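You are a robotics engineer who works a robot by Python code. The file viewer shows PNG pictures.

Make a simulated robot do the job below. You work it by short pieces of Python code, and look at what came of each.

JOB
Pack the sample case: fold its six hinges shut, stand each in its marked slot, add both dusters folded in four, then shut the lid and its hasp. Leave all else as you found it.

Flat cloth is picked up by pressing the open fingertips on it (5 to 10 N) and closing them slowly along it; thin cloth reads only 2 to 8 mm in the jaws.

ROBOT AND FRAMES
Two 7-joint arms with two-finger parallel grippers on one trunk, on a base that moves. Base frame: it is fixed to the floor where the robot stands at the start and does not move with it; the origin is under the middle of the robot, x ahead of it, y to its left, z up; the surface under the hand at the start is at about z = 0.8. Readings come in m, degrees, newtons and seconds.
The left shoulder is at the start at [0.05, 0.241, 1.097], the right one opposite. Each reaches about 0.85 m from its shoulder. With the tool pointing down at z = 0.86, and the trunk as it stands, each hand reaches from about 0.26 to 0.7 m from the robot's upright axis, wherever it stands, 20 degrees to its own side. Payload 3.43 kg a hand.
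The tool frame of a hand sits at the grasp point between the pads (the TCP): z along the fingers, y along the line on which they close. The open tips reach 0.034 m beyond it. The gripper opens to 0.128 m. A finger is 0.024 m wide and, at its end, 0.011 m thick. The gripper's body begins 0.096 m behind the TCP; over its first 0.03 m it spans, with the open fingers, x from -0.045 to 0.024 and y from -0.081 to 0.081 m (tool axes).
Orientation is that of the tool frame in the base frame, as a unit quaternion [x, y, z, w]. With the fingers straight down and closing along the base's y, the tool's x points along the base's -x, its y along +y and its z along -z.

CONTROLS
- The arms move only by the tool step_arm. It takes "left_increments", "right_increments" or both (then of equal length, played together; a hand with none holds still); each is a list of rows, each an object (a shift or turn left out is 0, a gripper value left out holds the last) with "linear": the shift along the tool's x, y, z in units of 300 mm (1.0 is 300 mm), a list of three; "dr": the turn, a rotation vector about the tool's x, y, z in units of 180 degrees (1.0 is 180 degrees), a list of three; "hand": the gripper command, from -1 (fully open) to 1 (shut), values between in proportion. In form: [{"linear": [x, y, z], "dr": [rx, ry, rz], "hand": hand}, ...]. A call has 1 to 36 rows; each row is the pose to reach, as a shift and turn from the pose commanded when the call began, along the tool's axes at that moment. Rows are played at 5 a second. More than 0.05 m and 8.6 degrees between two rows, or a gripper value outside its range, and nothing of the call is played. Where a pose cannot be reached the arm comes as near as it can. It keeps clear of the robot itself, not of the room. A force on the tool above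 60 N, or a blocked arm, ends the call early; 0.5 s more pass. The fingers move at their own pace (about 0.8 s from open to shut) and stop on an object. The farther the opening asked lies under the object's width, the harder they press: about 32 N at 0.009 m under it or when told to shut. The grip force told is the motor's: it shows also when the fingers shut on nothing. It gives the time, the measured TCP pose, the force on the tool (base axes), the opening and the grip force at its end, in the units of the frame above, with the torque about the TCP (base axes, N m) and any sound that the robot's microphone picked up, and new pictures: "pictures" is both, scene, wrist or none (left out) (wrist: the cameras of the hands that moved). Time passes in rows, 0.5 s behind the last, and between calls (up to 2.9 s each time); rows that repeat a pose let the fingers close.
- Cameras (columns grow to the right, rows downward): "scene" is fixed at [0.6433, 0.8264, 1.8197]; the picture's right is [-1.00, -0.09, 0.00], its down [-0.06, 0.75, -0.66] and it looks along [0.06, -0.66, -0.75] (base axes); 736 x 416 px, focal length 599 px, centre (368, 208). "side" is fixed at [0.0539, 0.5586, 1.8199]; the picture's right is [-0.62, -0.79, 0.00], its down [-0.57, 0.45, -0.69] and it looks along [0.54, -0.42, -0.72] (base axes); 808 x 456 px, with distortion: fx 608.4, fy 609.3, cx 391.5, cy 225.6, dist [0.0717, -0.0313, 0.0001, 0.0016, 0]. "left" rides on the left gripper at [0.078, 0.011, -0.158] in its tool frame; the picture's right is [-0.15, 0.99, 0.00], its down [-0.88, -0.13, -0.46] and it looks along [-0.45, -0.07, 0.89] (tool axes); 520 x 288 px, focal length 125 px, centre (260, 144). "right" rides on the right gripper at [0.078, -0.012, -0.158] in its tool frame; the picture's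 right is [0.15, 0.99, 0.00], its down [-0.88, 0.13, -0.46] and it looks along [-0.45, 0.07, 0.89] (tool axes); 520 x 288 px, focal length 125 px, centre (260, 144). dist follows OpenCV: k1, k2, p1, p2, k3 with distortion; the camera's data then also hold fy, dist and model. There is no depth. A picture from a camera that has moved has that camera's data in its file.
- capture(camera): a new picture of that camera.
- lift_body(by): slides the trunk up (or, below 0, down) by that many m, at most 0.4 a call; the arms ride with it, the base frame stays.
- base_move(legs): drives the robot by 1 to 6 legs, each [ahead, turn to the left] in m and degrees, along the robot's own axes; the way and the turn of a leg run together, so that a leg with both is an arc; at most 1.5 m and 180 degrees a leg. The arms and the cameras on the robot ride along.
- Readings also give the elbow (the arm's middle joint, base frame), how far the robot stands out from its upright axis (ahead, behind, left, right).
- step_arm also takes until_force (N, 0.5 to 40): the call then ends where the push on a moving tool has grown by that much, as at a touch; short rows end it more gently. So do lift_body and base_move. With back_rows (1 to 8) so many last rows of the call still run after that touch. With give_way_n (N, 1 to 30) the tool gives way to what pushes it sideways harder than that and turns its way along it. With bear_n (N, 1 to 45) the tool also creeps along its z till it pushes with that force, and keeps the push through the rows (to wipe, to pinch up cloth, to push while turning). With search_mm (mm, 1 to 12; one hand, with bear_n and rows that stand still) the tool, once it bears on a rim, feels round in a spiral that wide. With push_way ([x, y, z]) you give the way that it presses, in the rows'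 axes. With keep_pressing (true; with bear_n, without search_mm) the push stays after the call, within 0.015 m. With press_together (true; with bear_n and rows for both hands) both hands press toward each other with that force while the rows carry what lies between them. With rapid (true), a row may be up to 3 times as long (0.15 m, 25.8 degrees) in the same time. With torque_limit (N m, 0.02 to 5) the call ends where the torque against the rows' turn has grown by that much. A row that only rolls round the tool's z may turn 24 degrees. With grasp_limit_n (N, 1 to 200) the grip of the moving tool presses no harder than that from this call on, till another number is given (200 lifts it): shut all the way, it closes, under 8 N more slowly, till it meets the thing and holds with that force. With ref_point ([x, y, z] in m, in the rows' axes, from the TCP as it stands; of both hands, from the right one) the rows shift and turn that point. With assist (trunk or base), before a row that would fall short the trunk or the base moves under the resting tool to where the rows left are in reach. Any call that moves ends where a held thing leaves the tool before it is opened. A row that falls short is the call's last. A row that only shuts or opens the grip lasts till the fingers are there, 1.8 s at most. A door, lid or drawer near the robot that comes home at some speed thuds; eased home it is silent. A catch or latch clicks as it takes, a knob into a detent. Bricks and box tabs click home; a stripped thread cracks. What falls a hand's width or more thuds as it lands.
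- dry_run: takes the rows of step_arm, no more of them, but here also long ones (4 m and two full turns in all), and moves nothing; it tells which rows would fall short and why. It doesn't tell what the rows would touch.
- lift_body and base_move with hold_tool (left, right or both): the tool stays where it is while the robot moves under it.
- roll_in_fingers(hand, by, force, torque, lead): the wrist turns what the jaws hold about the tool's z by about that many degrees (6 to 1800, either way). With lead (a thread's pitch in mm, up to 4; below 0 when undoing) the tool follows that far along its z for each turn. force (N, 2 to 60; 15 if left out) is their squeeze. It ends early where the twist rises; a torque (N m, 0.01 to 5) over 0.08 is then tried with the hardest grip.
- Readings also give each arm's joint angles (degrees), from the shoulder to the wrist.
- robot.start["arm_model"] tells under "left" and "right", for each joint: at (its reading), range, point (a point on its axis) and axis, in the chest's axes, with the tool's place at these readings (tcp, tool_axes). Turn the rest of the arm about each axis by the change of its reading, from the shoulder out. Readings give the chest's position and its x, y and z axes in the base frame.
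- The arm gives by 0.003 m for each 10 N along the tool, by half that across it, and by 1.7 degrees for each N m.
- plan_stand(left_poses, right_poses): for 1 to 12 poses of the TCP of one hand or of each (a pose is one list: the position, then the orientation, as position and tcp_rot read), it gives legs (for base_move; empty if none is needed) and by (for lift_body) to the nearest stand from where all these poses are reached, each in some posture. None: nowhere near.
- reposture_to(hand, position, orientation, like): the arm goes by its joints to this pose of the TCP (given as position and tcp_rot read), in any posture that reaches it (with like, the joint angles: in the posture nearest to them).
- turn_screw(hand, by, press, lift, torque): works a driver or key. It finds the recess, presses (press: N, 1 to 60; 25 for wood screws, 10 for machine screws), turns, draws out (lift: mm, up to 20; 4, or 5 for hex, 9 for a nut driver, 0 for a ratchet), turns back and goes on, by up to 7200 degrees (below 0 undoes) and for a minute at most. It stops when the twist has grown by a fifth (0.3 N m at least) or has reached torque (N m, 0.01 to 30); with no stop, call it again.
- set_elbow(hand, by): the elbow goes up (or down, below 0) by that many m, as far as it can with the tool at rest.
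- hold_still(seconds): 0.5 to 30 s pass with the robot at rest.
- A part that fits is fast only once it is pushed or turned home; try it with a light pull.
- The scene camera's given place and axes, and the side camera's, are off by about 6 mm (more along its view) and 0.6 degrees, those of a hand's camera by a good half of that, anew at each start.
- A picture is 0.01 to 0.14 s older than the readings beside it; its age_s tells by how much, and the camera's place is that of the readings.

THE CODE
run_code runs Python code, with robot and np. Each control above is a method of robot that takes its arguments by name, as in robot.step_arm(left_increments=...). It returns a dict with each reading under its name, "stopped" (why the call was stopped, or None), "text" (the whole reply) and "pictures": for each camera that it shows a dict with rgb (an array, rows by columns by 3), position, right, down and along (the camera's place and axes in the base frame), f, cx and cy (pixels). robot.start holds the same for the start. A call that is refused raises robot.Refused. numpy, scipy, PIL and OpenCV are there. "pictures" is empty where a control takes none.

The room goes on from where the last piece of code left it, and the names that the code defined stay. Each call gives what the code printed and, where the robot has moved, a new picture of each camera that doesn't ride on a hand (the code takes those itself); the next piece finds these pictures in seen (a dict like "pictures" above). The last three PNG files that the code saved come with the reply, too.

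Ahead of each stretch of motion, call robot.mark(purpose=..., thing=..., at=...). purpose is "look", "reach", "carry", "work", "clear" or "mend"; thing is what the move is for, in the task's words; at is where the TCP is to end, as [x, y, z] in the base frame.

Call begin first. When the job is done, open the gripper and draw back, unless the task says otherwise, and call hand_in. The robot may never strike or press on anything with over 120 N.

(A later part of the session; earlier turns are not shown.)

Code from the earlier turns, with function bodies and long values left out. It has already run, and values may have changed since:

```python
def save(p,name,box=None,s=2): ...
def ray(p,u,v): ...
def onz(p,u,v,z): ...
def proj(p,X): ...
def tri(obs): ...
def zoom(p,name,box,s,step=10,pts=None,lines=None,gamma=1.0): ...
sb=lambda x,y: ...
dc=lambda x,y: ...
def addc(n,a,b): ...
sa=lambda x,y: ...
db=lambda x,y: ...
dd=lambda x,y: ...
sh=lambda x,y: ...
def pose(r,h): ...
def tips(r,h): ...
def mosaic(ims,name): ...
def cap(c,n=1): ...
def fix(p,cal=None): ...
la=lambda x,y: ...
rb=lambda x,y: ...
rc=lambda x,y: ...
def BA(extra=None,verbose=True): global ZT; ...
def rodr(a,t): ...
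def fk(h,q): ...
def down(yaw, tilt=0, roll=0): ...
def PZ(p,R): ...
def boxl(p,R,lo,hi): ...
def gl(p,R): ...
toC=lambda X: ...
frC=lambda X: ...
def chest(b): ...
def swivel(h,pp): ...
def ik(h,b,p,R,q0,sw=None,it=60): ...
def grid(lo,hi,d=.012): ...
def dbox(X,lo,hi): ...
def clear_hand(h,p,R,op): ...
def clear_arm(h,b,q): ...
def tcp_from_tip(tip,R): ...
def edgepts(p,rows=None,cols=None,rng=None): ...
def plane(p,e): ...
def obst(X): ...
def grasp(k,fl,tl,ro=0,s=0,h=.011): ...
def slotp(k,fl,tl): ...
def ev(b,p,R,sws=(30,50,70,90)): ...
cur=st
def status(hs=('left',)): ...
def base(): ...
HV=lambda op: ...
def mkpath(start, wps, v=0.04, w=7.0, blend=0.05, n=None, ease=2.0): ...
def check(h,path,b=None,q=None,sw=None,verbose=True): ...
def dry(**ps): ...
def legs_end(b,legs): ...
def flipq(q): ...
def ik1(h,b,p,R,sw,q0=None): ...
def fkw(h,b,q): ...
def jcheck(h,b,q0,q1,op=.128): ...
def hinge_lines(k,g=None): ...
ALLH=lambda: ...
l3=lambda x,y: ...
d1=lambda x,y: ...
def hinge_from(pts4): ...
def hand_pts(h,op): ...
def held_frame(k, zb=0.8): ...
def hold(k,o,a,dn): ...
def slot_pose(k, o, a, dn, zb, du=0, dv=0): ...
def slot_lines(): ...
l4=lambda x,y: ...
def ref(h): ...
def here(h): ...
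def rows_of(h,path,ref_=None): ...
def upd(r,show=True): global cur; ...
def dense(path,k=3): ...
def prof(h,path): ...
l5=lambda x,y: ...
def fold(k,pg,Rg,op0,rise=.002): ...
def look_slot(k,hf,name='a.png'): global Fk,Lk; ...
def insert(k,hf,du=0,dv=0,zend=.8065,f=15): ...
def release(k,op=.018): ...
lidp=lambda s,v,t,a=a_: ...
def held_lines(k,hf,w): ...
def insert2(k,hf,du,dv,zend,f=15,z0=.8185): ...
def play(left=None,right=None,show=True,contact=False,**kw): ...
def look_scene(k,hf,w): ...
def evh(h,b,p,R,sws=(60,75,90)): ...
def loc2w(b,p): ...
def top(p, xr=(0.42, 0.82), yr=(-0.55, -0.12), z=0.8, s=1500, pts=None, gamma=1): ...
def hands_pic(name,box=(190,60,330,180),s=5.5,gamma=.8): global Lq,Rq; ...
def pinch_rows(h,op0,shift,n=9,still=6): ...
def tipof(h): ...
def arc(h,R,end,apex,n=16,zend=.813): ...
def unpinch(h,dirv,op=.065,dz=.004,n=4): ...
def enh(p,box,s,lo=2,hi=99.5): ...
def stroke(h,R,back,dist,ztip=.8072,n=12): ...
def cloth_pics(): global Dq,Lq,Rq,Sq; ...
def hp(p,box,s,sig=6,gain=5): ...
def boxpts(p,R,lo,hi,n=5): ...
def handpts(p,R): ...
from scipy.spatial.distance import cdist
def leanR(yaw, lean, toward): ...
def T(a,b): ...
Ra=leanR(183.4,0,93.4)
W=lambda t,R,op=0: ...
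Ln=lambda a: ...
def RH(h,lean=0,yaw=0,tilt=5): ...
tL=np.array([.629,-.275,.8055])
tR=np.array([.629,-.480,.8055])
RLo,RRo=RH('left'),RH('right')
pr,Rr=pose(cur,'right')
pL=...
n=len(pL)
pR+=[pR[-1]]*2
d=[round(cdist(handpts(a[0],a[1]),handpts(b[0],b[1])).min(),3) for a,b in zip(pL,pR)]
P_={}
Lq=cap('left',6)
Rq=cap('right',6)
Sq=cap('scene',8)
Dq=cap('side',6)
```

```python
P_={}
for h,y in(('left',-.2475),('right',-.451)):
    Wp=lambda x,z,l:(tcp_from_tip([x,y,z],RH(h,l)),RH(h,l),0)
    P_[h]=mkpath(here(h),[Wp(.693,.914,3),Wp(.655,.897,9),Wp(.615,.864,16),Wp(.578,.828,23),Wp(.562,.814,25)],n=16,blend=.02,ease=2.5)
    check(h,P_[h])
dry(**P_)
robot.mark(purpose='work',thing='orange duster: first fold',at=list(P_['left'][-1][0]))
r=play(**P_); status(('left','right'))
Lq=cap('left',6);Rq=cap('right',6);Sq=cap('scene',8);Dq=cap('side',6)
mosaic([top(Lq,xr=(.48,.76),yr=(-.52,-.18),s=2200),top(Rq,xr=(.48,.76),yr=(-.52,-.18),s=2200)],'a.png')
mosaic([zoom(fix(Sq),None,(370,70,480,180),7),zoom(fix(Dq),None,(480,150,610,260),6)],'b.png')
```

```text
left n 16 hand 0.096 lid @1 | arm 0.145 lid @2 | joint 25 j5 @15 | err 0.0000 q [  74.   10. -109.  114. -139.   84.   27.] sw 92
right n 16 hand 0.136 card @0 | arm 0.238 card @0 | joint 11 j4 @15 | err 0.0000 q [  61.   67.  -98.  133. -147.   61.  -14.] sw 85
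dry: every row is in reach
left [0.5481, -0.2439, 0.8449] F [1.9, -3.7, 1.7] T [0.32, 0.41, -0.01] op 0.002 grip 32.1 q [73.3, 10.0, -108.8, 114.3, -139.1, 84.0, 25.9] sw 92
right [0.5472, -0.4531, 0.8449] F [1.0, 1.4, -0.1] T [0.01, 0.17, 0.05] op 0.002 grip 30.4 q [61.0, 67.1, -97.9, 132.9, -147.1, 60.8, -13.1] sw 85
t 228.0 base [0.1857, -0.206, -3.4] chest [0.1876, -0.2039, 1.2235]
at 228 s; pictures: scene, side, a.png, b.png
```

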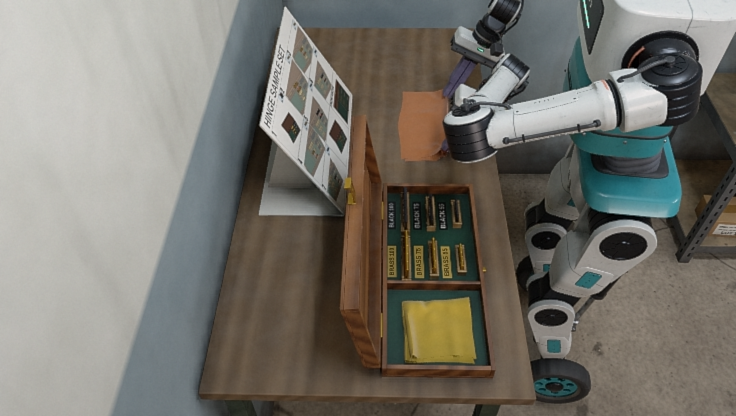

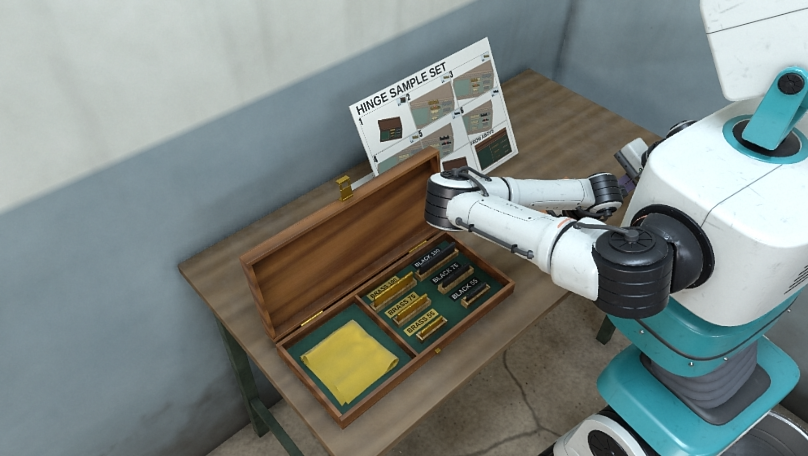

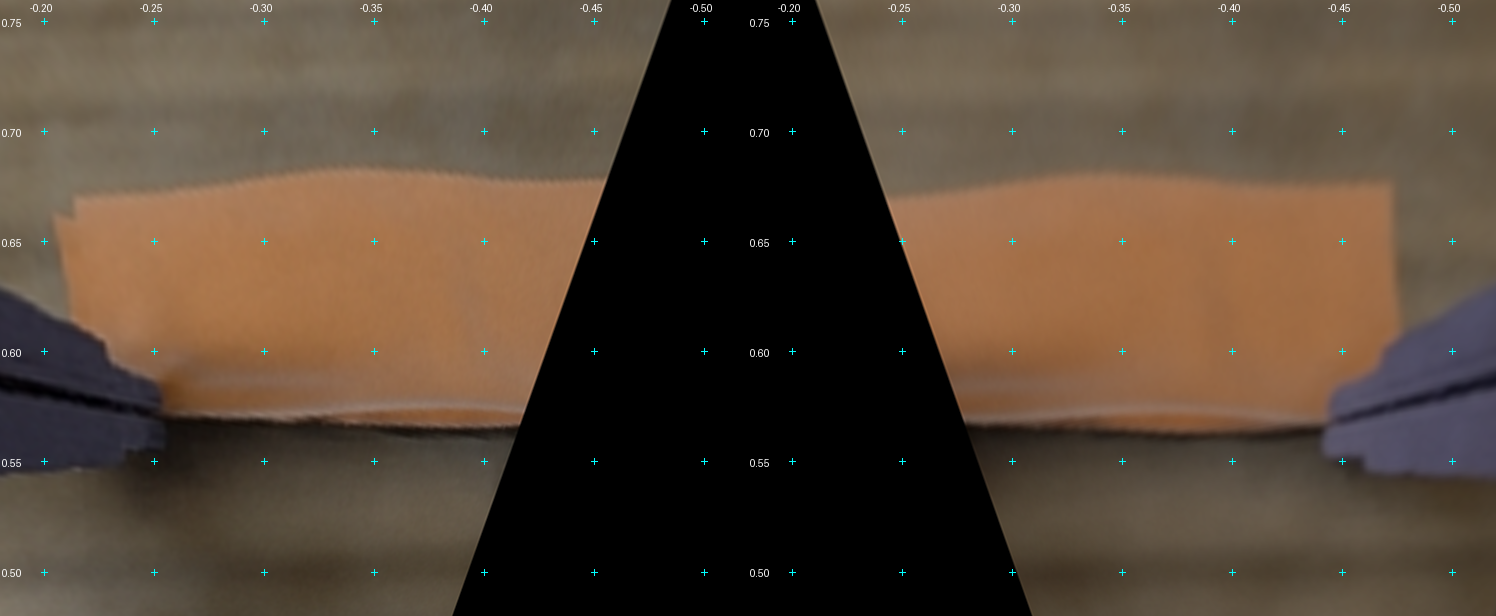

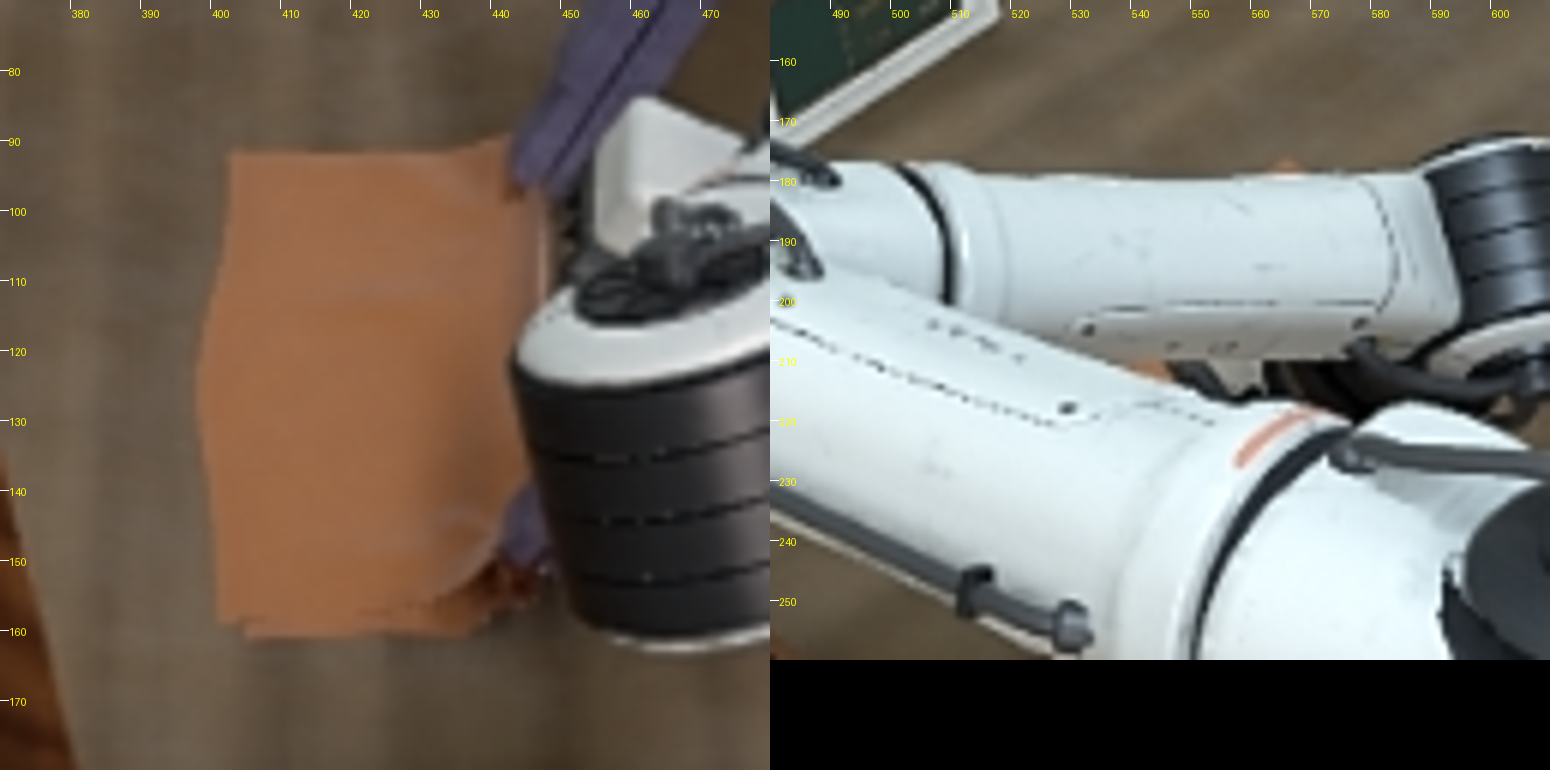

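```python
RY=down(180); c0=np.array([.612,-.343,.806])
P_={}
for h in('left','right'):
    p,R=ref(h); P_[h]=[(p,R,.02)]*3; ax=R.apply([0,0,1])
    if h=='left':
        P_[h]+=mkpath((p,R,.02),[(p-ax*.04,R,.02),(tcp_from_tip([.58,-.29,.865],down(130)),down(130),.035),(tcp_from_tip(c0+[0,0,.03],RY),RY,.043)],n=19,blend=.02,ease=2)
    else:
        P_[h]+=mkpath((p,R,.02),[(p-ax*.04,R,.02),(tcp_from_tip([.54,-.53,.89],down(-80)),down(-80),.03),(tcp_from_tip([.52,-.60,.92],down(-60)),down(-60),.04)],n=19,blend=.02,ease=2)
    check(h,P_[h])
dry(**P_)
d=[round(cdist(handpts(a[0],a[1]),handpts(b[0],b[1])).min(),3) for a,b in zip(P_['left'],P_['right'])];print(min(d))
if min(d)>.025:
    robot.mark(purpose='reach',thing='orange duster (middle of the strip)',at=list(P_['left'][-1][0]))
    r=play(**P_); status(('left','right'))
    Lq=cap('left',8);Sq=cap('scene',6)
    mosaic([top(Lq,xr=(.50,.72),yr=(-.52,-.17),s=3500,z=.802)],'a.png')
    mosaic([zoom(fix(Lq),None,(130,40,390,200),5.5)],'b.png')
```

```text
left n 22 hand 0.118 case @0 | arm 0.147 hasp @3 | joint 13 j2 @21 | err 0.0002 q [  68.  -10.  -83.   66. -115.   91.   77.] sw 111
right n 22 hand 0.227 card @0 | arm 0.378 card @14 | joint 5 j4 @6 | err 0.0001 q [ 83.  83. -89. 121. -94.  85. -85.] sw 88
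dry: every row is in reach
0.028
left [0.6121, -0.3422, 0.8691] F [0.9, -0.2, 1.5] T [-0.16, 0.39, -0.02] op 0.0429 grip 0.2 q [67.8, -9.9, -83.0, 65.1, -114.4, 90.7, 77.2] sw 111
right [0.5192, -0.6001, 0.9545] F [-0.3, 0.8, -1.1] T [-0.2, 0.05, -0.02] op 0.0398 grip 0.1 q [82.1, 82.8, -88.3, 121.0, -93.8, 85.2, -84.7] sw 88
t 233.4 base [0.1857, -0.206, -3.4] chest [0.1876, -0.2039, 1.224]
at 233 s; pictures: scene, side, a.png, b.png
```

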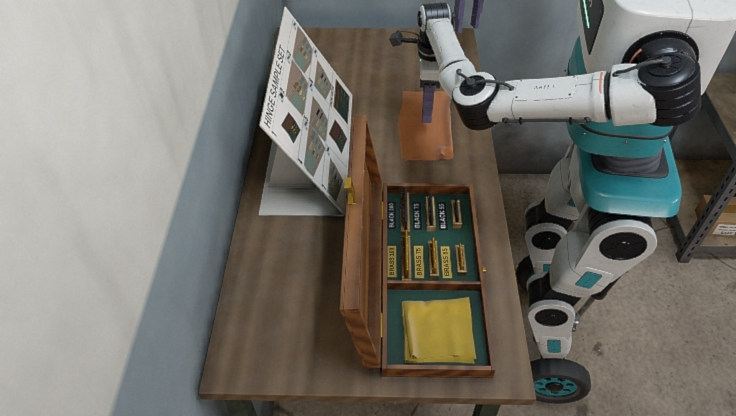

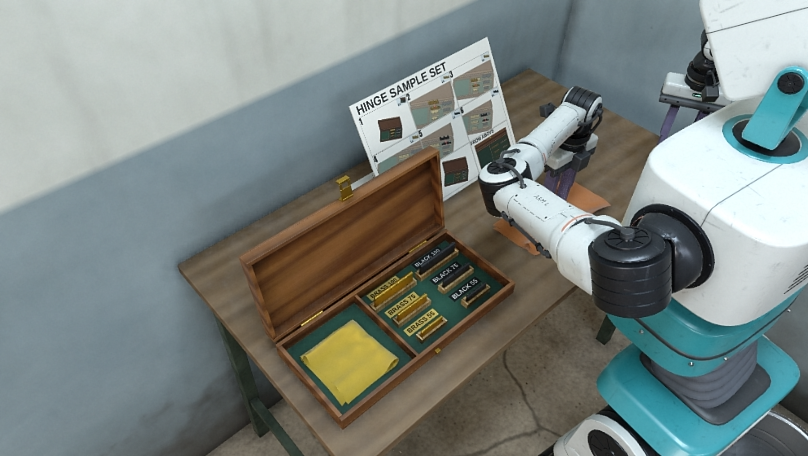

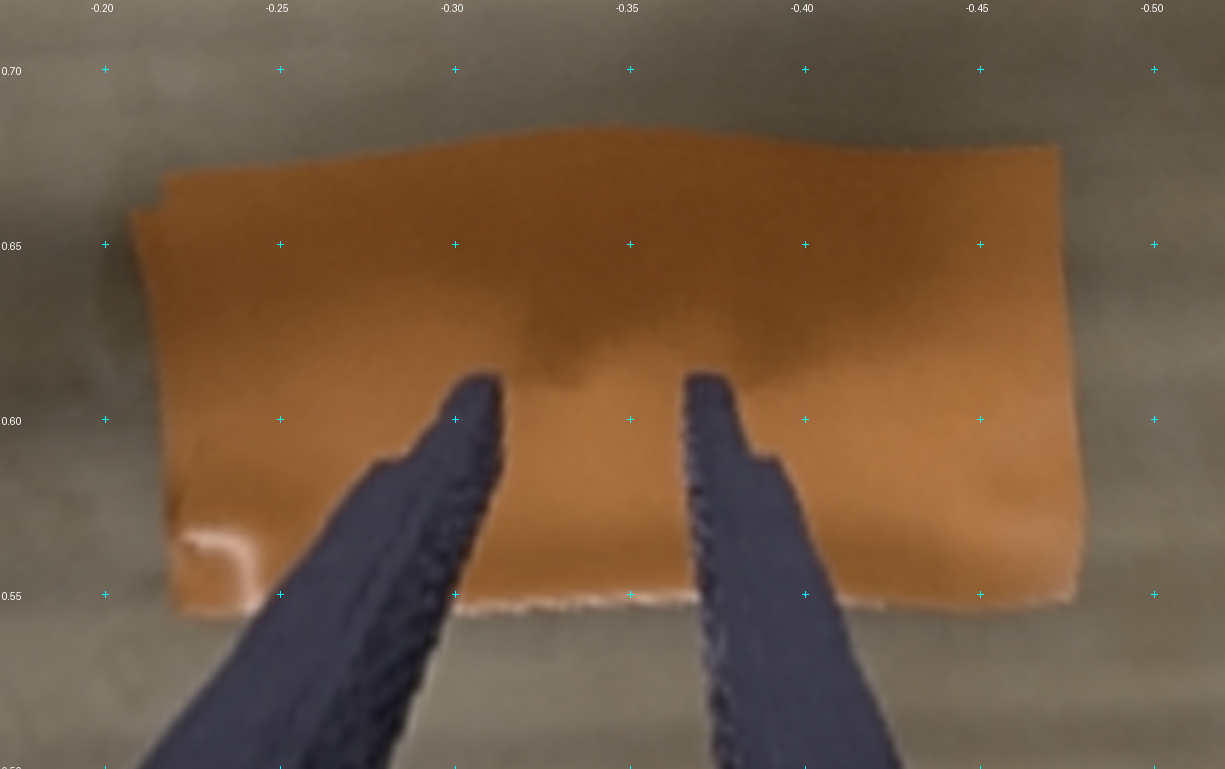

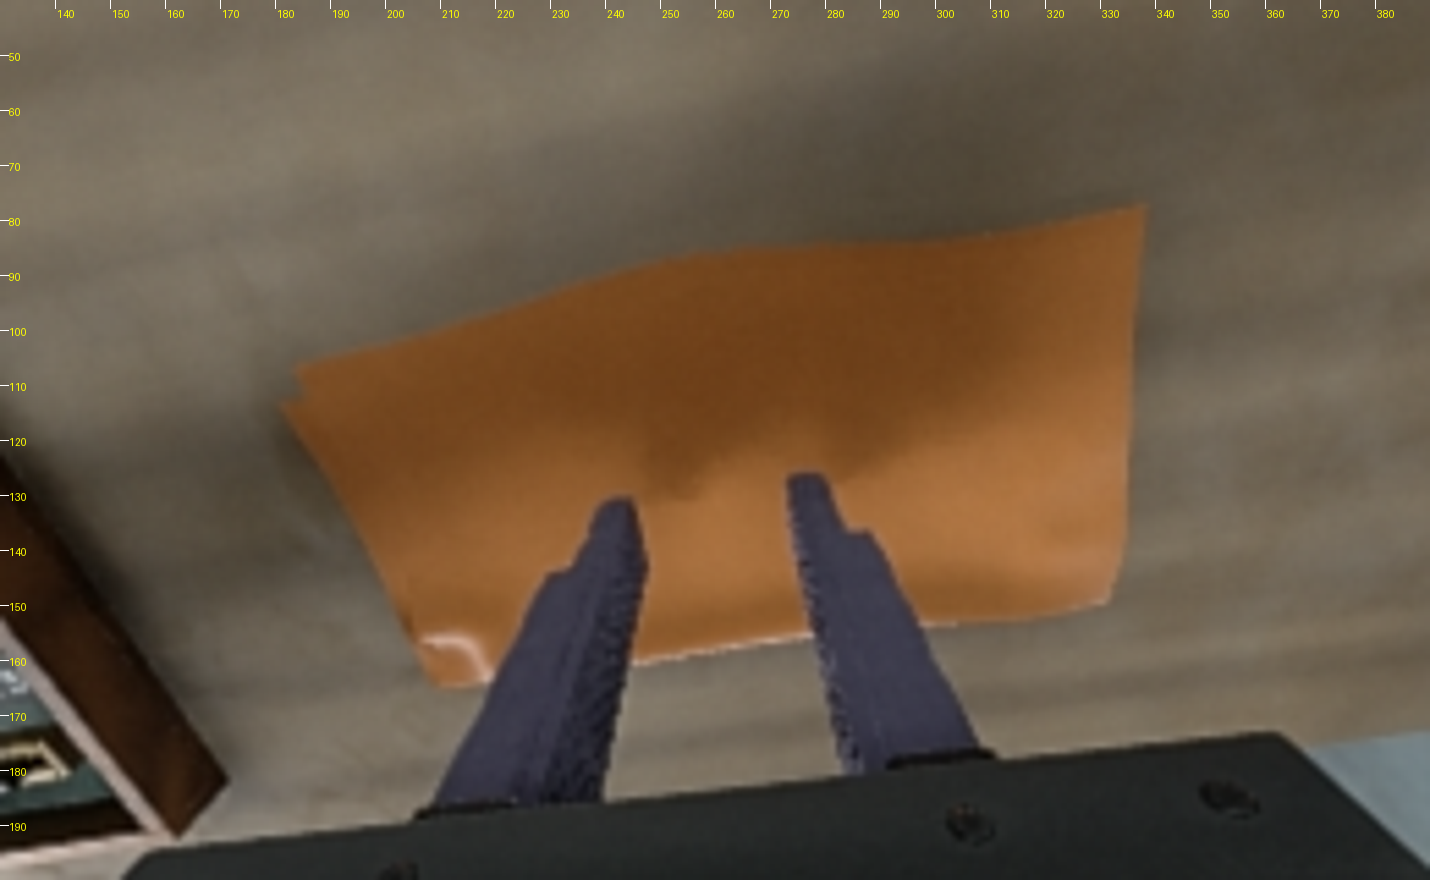

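```python
c0=np.array([.611,-.3465,.806]); RY=down(182)
pL=mkpath(here('left'),[(tcp_from_tip(c0,RY),RY,.043)],n=4,ease=1.5)
pC=mkpath(pL[-1],[(tcp_from_tip([.605,-.342,.965],RY),RY,0),(tcp_from_tip(frC([-.1,-.27,.99]),down(183.4)),down(183.4),0),W([-.1,.18,.99],Ra),W([-.1,.268,.97],Ln(10))],v=.03,blend=.06,ease=4)
q=check('left',pL);check('left',pC,q=q)
robot.mark(purpose='reach',thing='orange duster (middle of the strip)',at=list(pL[-1][0]))
r=play(left=pL,contact=True)
robot.mark(purpose='work',thing='orange duster: pinch up the second fold',at=list(pL[-1][0]-[0,0,.004]))
r=play(left=pinch_rows('left',.043,[0,0,0],n=8,still=4),bear_n=7,contact=True); status(('left',))
Lq=cap('left',8);Sq=cap('scene',8)
mosaic([top(Lq,xr=(.50,.72),yr=(-.52,-.17),s=2500,z=.802),enh(Sq,(385,75,475,175),6)],'a.png')
```

```text
left n 4 hand 0.177 card @3 | arm 0.158 lid @1 | joint 12 j2 @3 | err 0.0001 q [  65.  -11.  -85.   62. -116.   87.   78.] sw 111
left n 34 hand 0.111 hasp @22 | arm 0.146 hasp @11 | joint 4 j6 @14 | err 0.0002 q [ 57.  93. -57.  94. -98.  92.   8.] sw 89
left [0.6117, -0.3465, 0.8356] F [0.5, -1.0, 6.8] T [0.25, -0.05, -0.04] op 0.0097 grip 27.7 q [65.0, -11.3, -85.1, 61.0, -116.2, 86.6, 77.2] sw 111
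t 243.8 base [0.1857, -0.206, -3.4] chest [0.1872, -0.2037, 1.224]
at 244 s; pictures: scene, side, a.png
```

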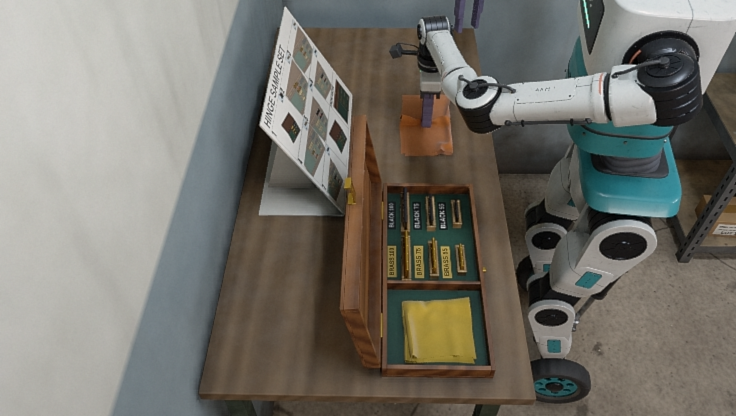

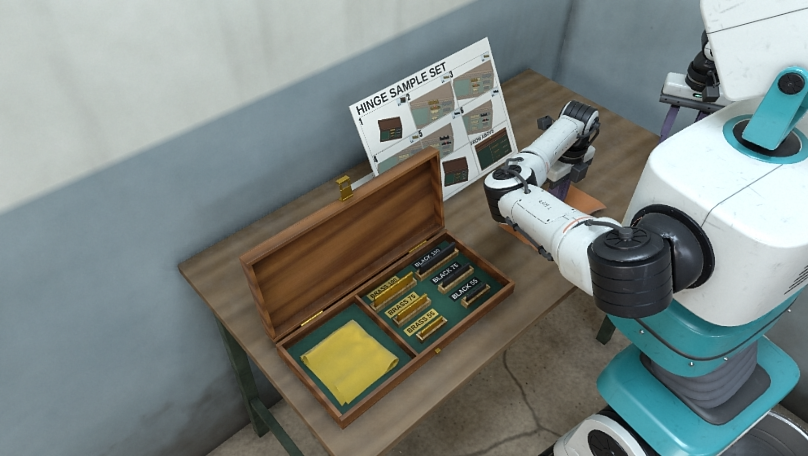

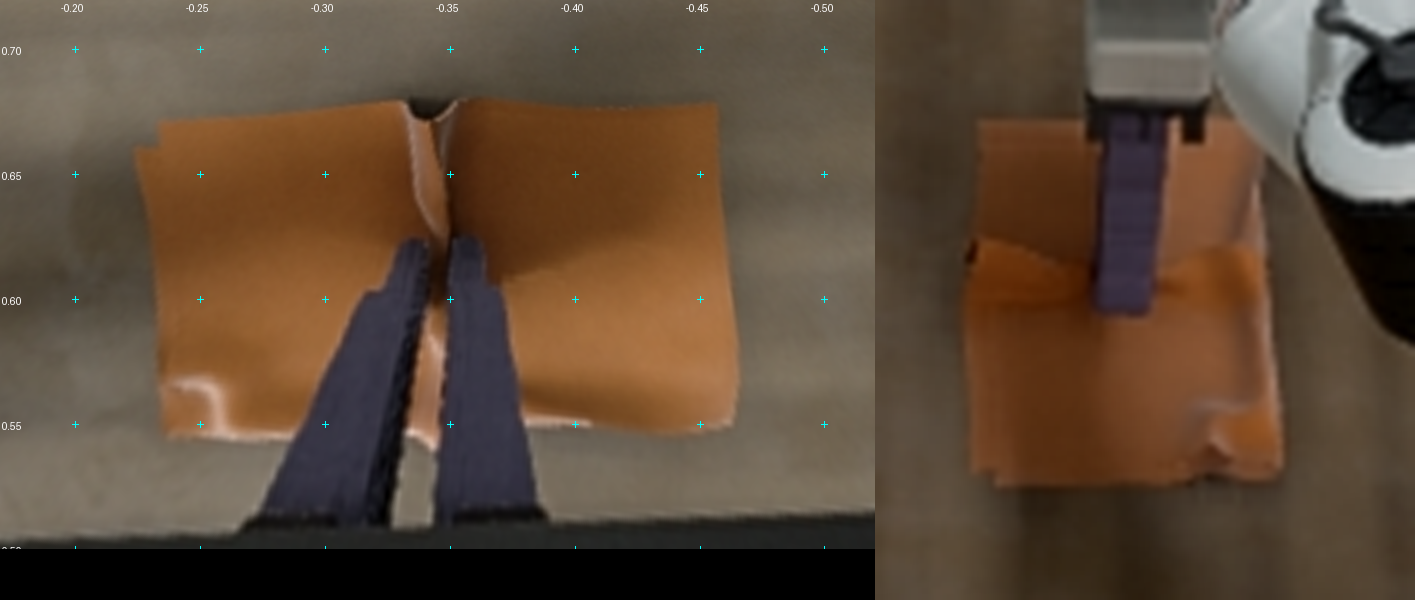

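```python
pl,Rl=pose(cur,'left')
pL=mkpath((pl,Rl,0),[(tcp_from_tip([.608,-.345,.93],RY),RY,0),(tcp_from_tip([.605,-.28,.985],RY),RY,0)],v=.022,blend=.05,ease=3)
check('left',pL);dry(left=pL)
robot.mark(purpose='carry',thing='orange duster',at=list(frC([-.1,.08,.865])))
r=play(left=pL); status(('left',))
Lq=cap('left',8);Sq=cap('scene',8);Dq=cap('side',6)
mosaic([zoom(fix(Sq),None,(380,50,490,170),7),zoom(fix(Dq),None,(480,130,600,250),7)],'a.png')
mosaic([zoom(fix(Lq),None,(190,60,350,190),6)],'b.png')
```

```text
left n 13 hand 0.176 card @0 | arm 0.159 lid @0 | joint 7 j6 @12 | err 0.0001 q [  79.    1.  -71.   86. -103.  108.   86.] sw 112
dry: every row is in reach
left off target by [-0.0007  0.0009 -0.0027] 0.3
left [0.6043, -0.2791, 1.0163] F [0.6, -1.1, 0.7] T [0.09, -0.07, -0.17] op 0.0094 grip 27.0 q [86.7, 3.6, -80.7, 86.3, -93.8, 98.9, 87.9] sw 99
t 246.8 base [0.1856, -0.206, -3.4] chest [0.1876, -0.2038, 1.222]
at 247 s; pictures: scene, side, a.png, b.png
```

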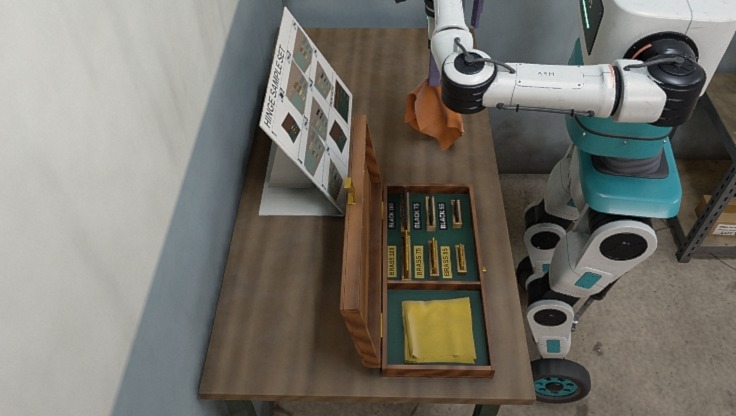

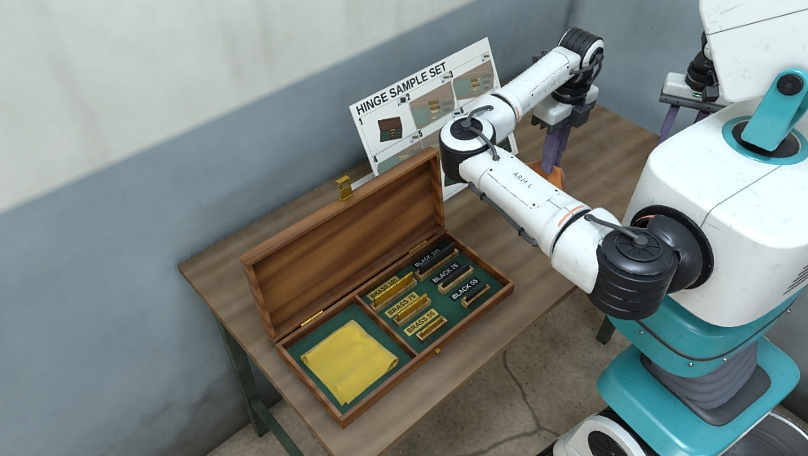

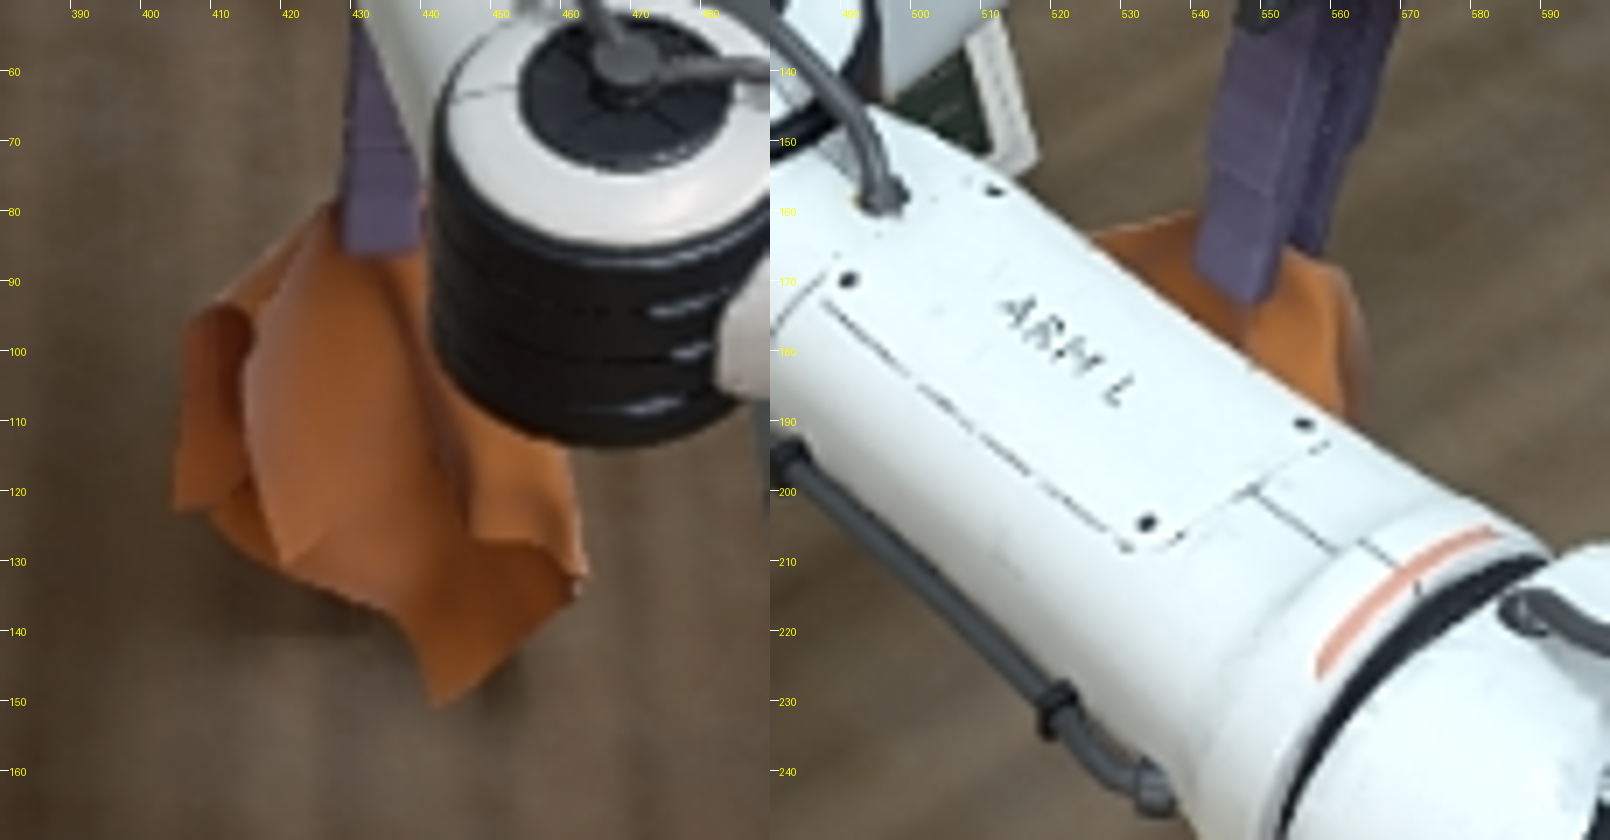

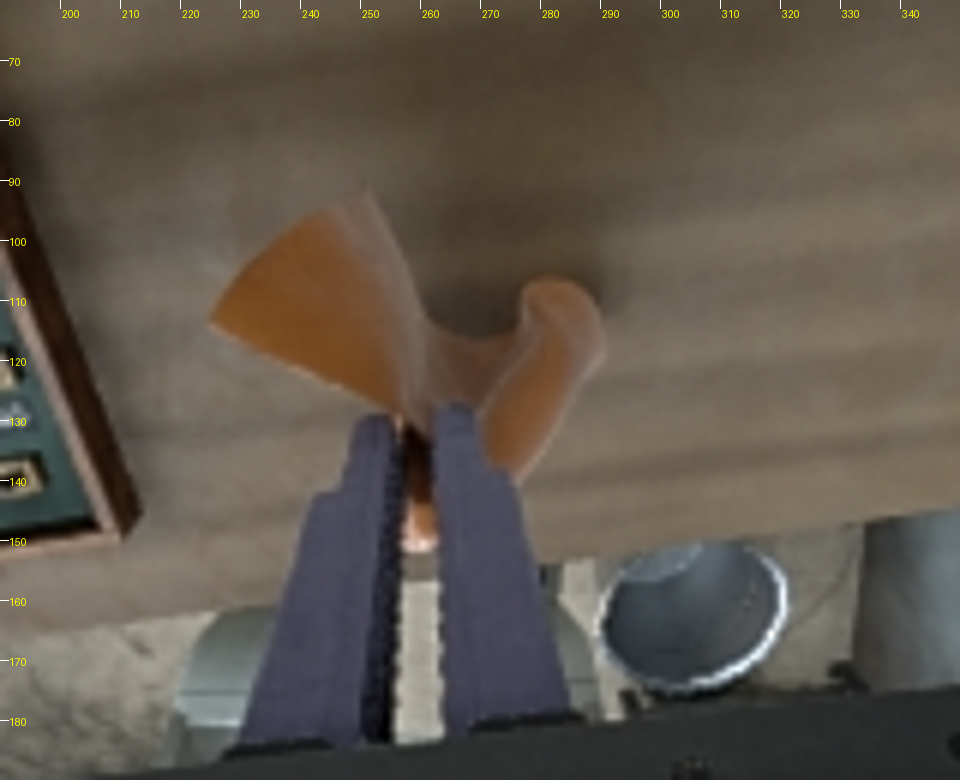

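```python
Lq=cap('left',16);Sq=cap('scene',16);Rq=cap('right',8)
mosaic([zoom(fix(Sq),None,(395,70,475,165),10,gamma=.75),zoom(fix(Lq),None,(215,80,300,165),9,gamma=.75)],'a.png')
mosaic([zoom(fix(Rq),None,(0,0,520,288),2.6,step=0)],'b.png')
FS,FL=fix(Sq),fix(Lq)
for nm,o in [('A',[(FS,420,131),(FL,225,114)]),('B',[(FS,410,94),(FL,251,91)]),('C',[(FS,404.5,122.5),(FL,251,91)]),('C2',[(FS,404.5,122.5),(FL,280,107)])]:
    X,e=tri(o); print(nm,X.round(3),e)
for z in(.80,.82,.84,.86): print(z,onz(FS,442,151,z).round(3),onz(FS,463,133,z).round(3),onz(FS,409,123,z).round(3))
print(tipof('left'))
```

```text
A [ 0.629 -0.205  0.899] [array([ 0.5, -0.1]), array([-0.2, -0.6])]
B [ 0.664 -0.272  0.95 ] [array([-2.7,  0.1]), array([0.7, 4.1])]
C [ 0.666 -0.265  0.87 ] [array([ 0.4, -0. ]), array([-0.1, -0.4])]
C2 [ 0.642 -0.327  0.827] [array([10.4, -2.7]), array([ -2.7, -10.3])]
0.8 [ 0.571 -0.248  0.8  ] [ 0.519 -0.317  0.8  ] [ 0.656 -0.345  0.8  ]
0.82 [ 0.573 -0.226  0.82 ] [ 0.522 -0.295  0.82 ] [ 0.656 -0.321  0.82 ]
0.84 [ 0.575 -0.205  0.84 ] [ 0.524 -0.272  0.84 ] [ 0.656 -0.298  0.84 ]
0.86 [ 0.576 -0.184  0.86 ] [ 0.527 -0.25   0.86 ] [ 0.656 -0.275  0.86 ]
[ 0.60423203 -0.27910136  0.98230007]
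at 247 s; pictures: a.png, b.png
```

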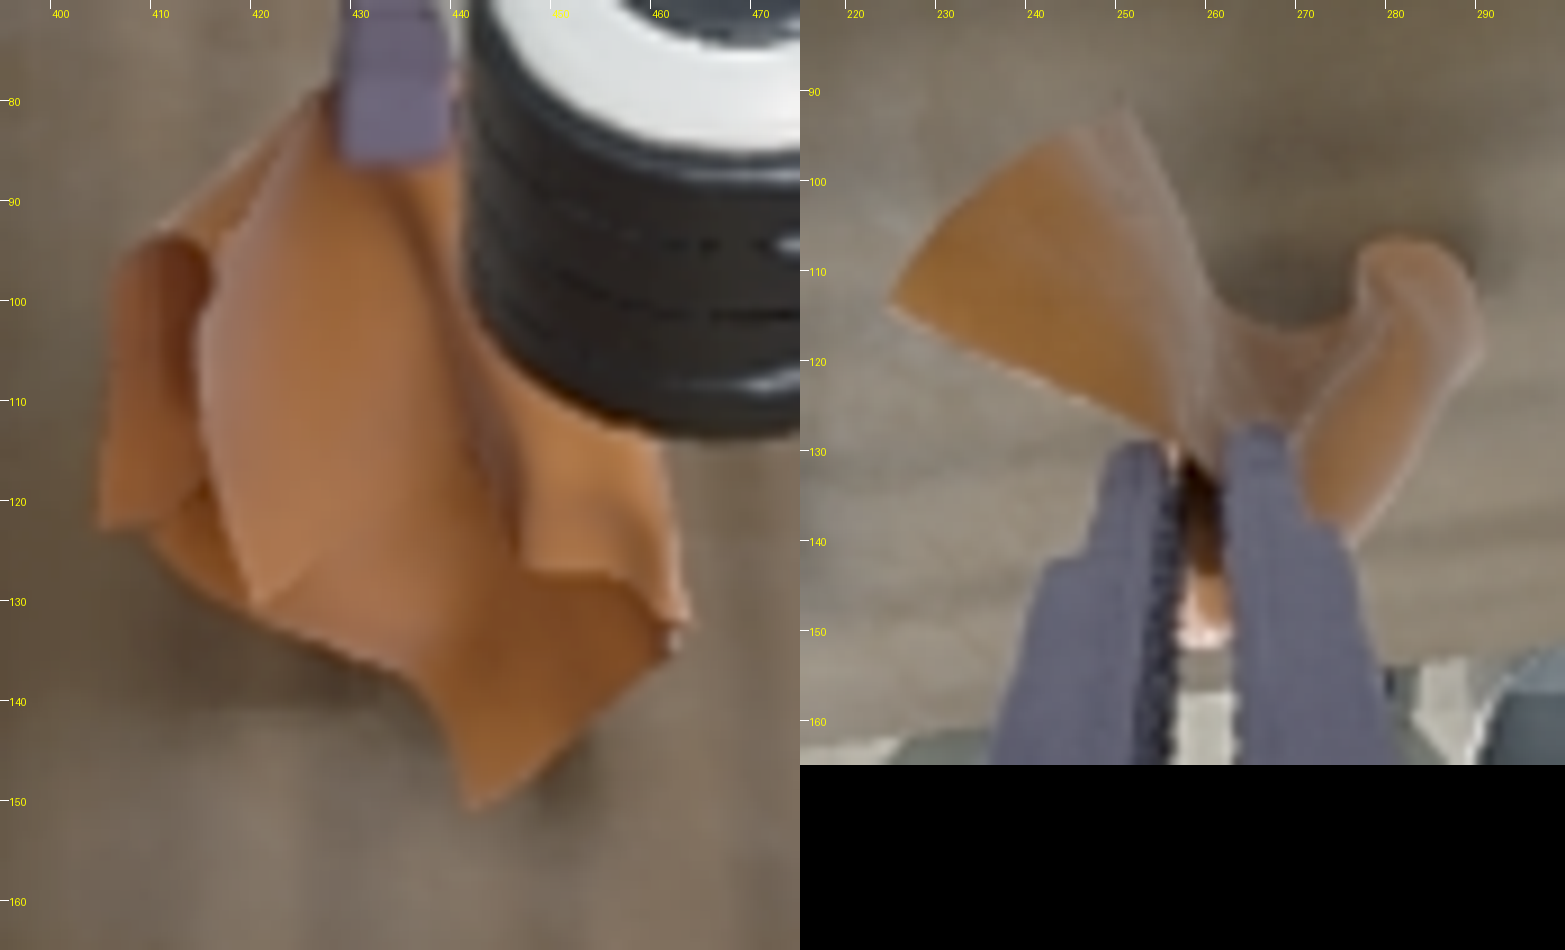

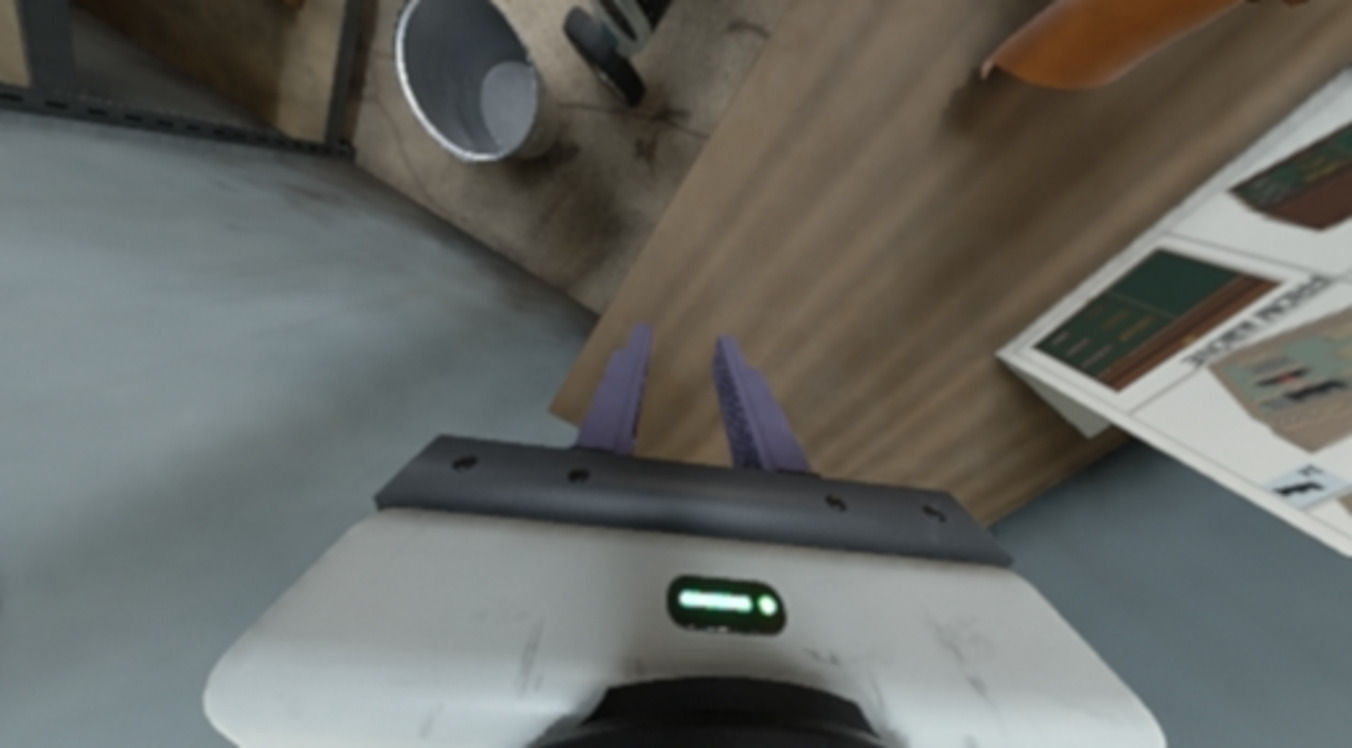

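```python
FR=fix(Rq)
mosaic([zoom(FR,None,(350,0,520,70),8,gamma=.8)],'a.png')
for uv in[(378,29),(420,34),(470,3)]:
    print(uv,[onz(FR,*uv,z).round(3).tolist() for z in(.80,.82,.85,.88)])
for uv in[(282,106),(290,116),(277,108),(276,140),(258,152)]:
    print('L',uv,[onz(FL,*uv,z).round(3).tolist() for z in(.81,.83,.86,.90)])
```

```text
(378, 29) [[0.59, -0.334, 0.8], [0.582, -0.347, 0.82], [0.57, -0.367, 0.85], [0.558, -0.388, 0.88]]
(420, 34) [[0.661, -0.288, 0.8], [0.648, -0.304, 0.82], [0.63, -0.329, 0.85], [0.611, -0.353, 0.88]]
(470, 3) [[0.685, -0.214, 0.8], [0.671, -0.235, 0.82], [0.65, -0.267, 0.85], [0.629, -0.299, 0.88]]
L (282, 106) [[0.614, -0.341, 0.81], [0.618, -0.338, 0.83], [0.624, -0.334, 0.86], [0.632, -0.328, 0.9]]
L (290, 116) [[0.583, -0.363, 0.81], [0.589, -0.359, 0.83], [0.597, -0.353, 0.86], [0.609, -0.345, 0.9]]
L (277, 108) [[0.61, -0.327, 0.81], [0.614, -0.325, 0.83], [0.62, -0.322, 0.86], [0.629, -0.317, 0.9]]
L (276, 140) [[0.511, -0.319, 0.81], [0.521, -0.318, 0.83], [0.535, -0.315, 0.86], [0.554, -0.312, 0.9]]
L (258, 152) [[0.473, -0.258, 0.81], [0.485, -0.259, 0.83], [0.502, -0.262, 0.86], [0.526, -0.266, 0.9]]
at 247 s; pictures: a.png
```

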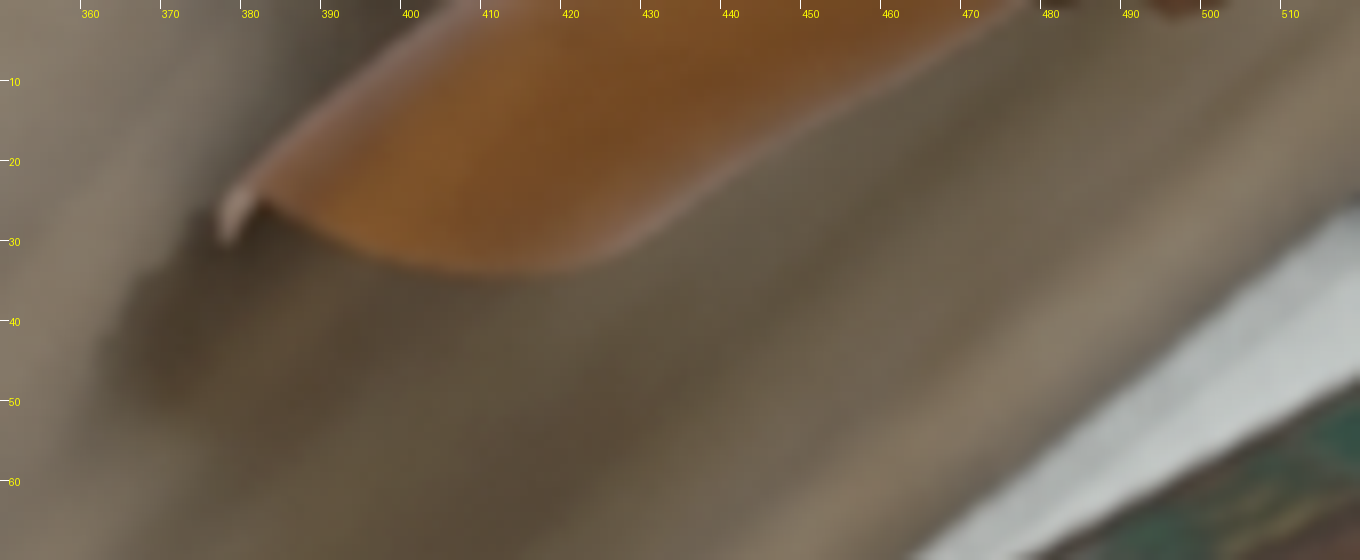

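```python
pL=mkpath(here('left'),[(tcp_from_tip([.66,-.305,1.012],RY),RY,0),(tcp_from_tip([.715,-.335,1.005],RY),RY,0),(tcp_from_tip([.685,-.34,.975],RY),RY,0),(tcp_from_tip([.60,-.34,.925],RY),RY,0),(tcp_from_tip([.535,-.34,.87],RY),RY,0)],v=.018,blend=.03,ease=2.5)
check('left',pL);dry(left=pL)
robot.mark(purpose='mend',thing='orange duster: set down after it fell open',at=list(pL[-1][0]))
r=play(left=pL); status(('left',))
Lq=cap('left',8);Sq=cap('scene',8);Rq=cap('right',6)
mosaic([zoom(fix(Sq),None,(370,60,490,170),7),top(Lq,xr=(.45,.78),yr=(-.50,-.18),s=2300)],'a.png')
mosaic([zoom(fix(Lq),None,(170,0,350,190),5)],'b.png')
```

```text
left n 23 hand 0.169 card @8 | arm 0.169 lid @22 | joint 7 j2 @8 | err 0.0002 q [  76.   -7.  -91.   85. -104.   89.   98.] sw 100
dry: every row is in reach
left [0.535, -0.3404, 0.9044] F [1.7, 0.1, 0.8] T [0.17, 0.33, -0.07] op 0.0094 grip 26.4 q [76.9, -6.9, -91.9, 85.0, -103.0, 88.8, 97.6] sw 99
t 251.9 base [0.1857, -0.206, -3.4] chest [0.1877, -0.204, 1.222]
at 252 s; pictures: scene, side, a.png, b.png
```

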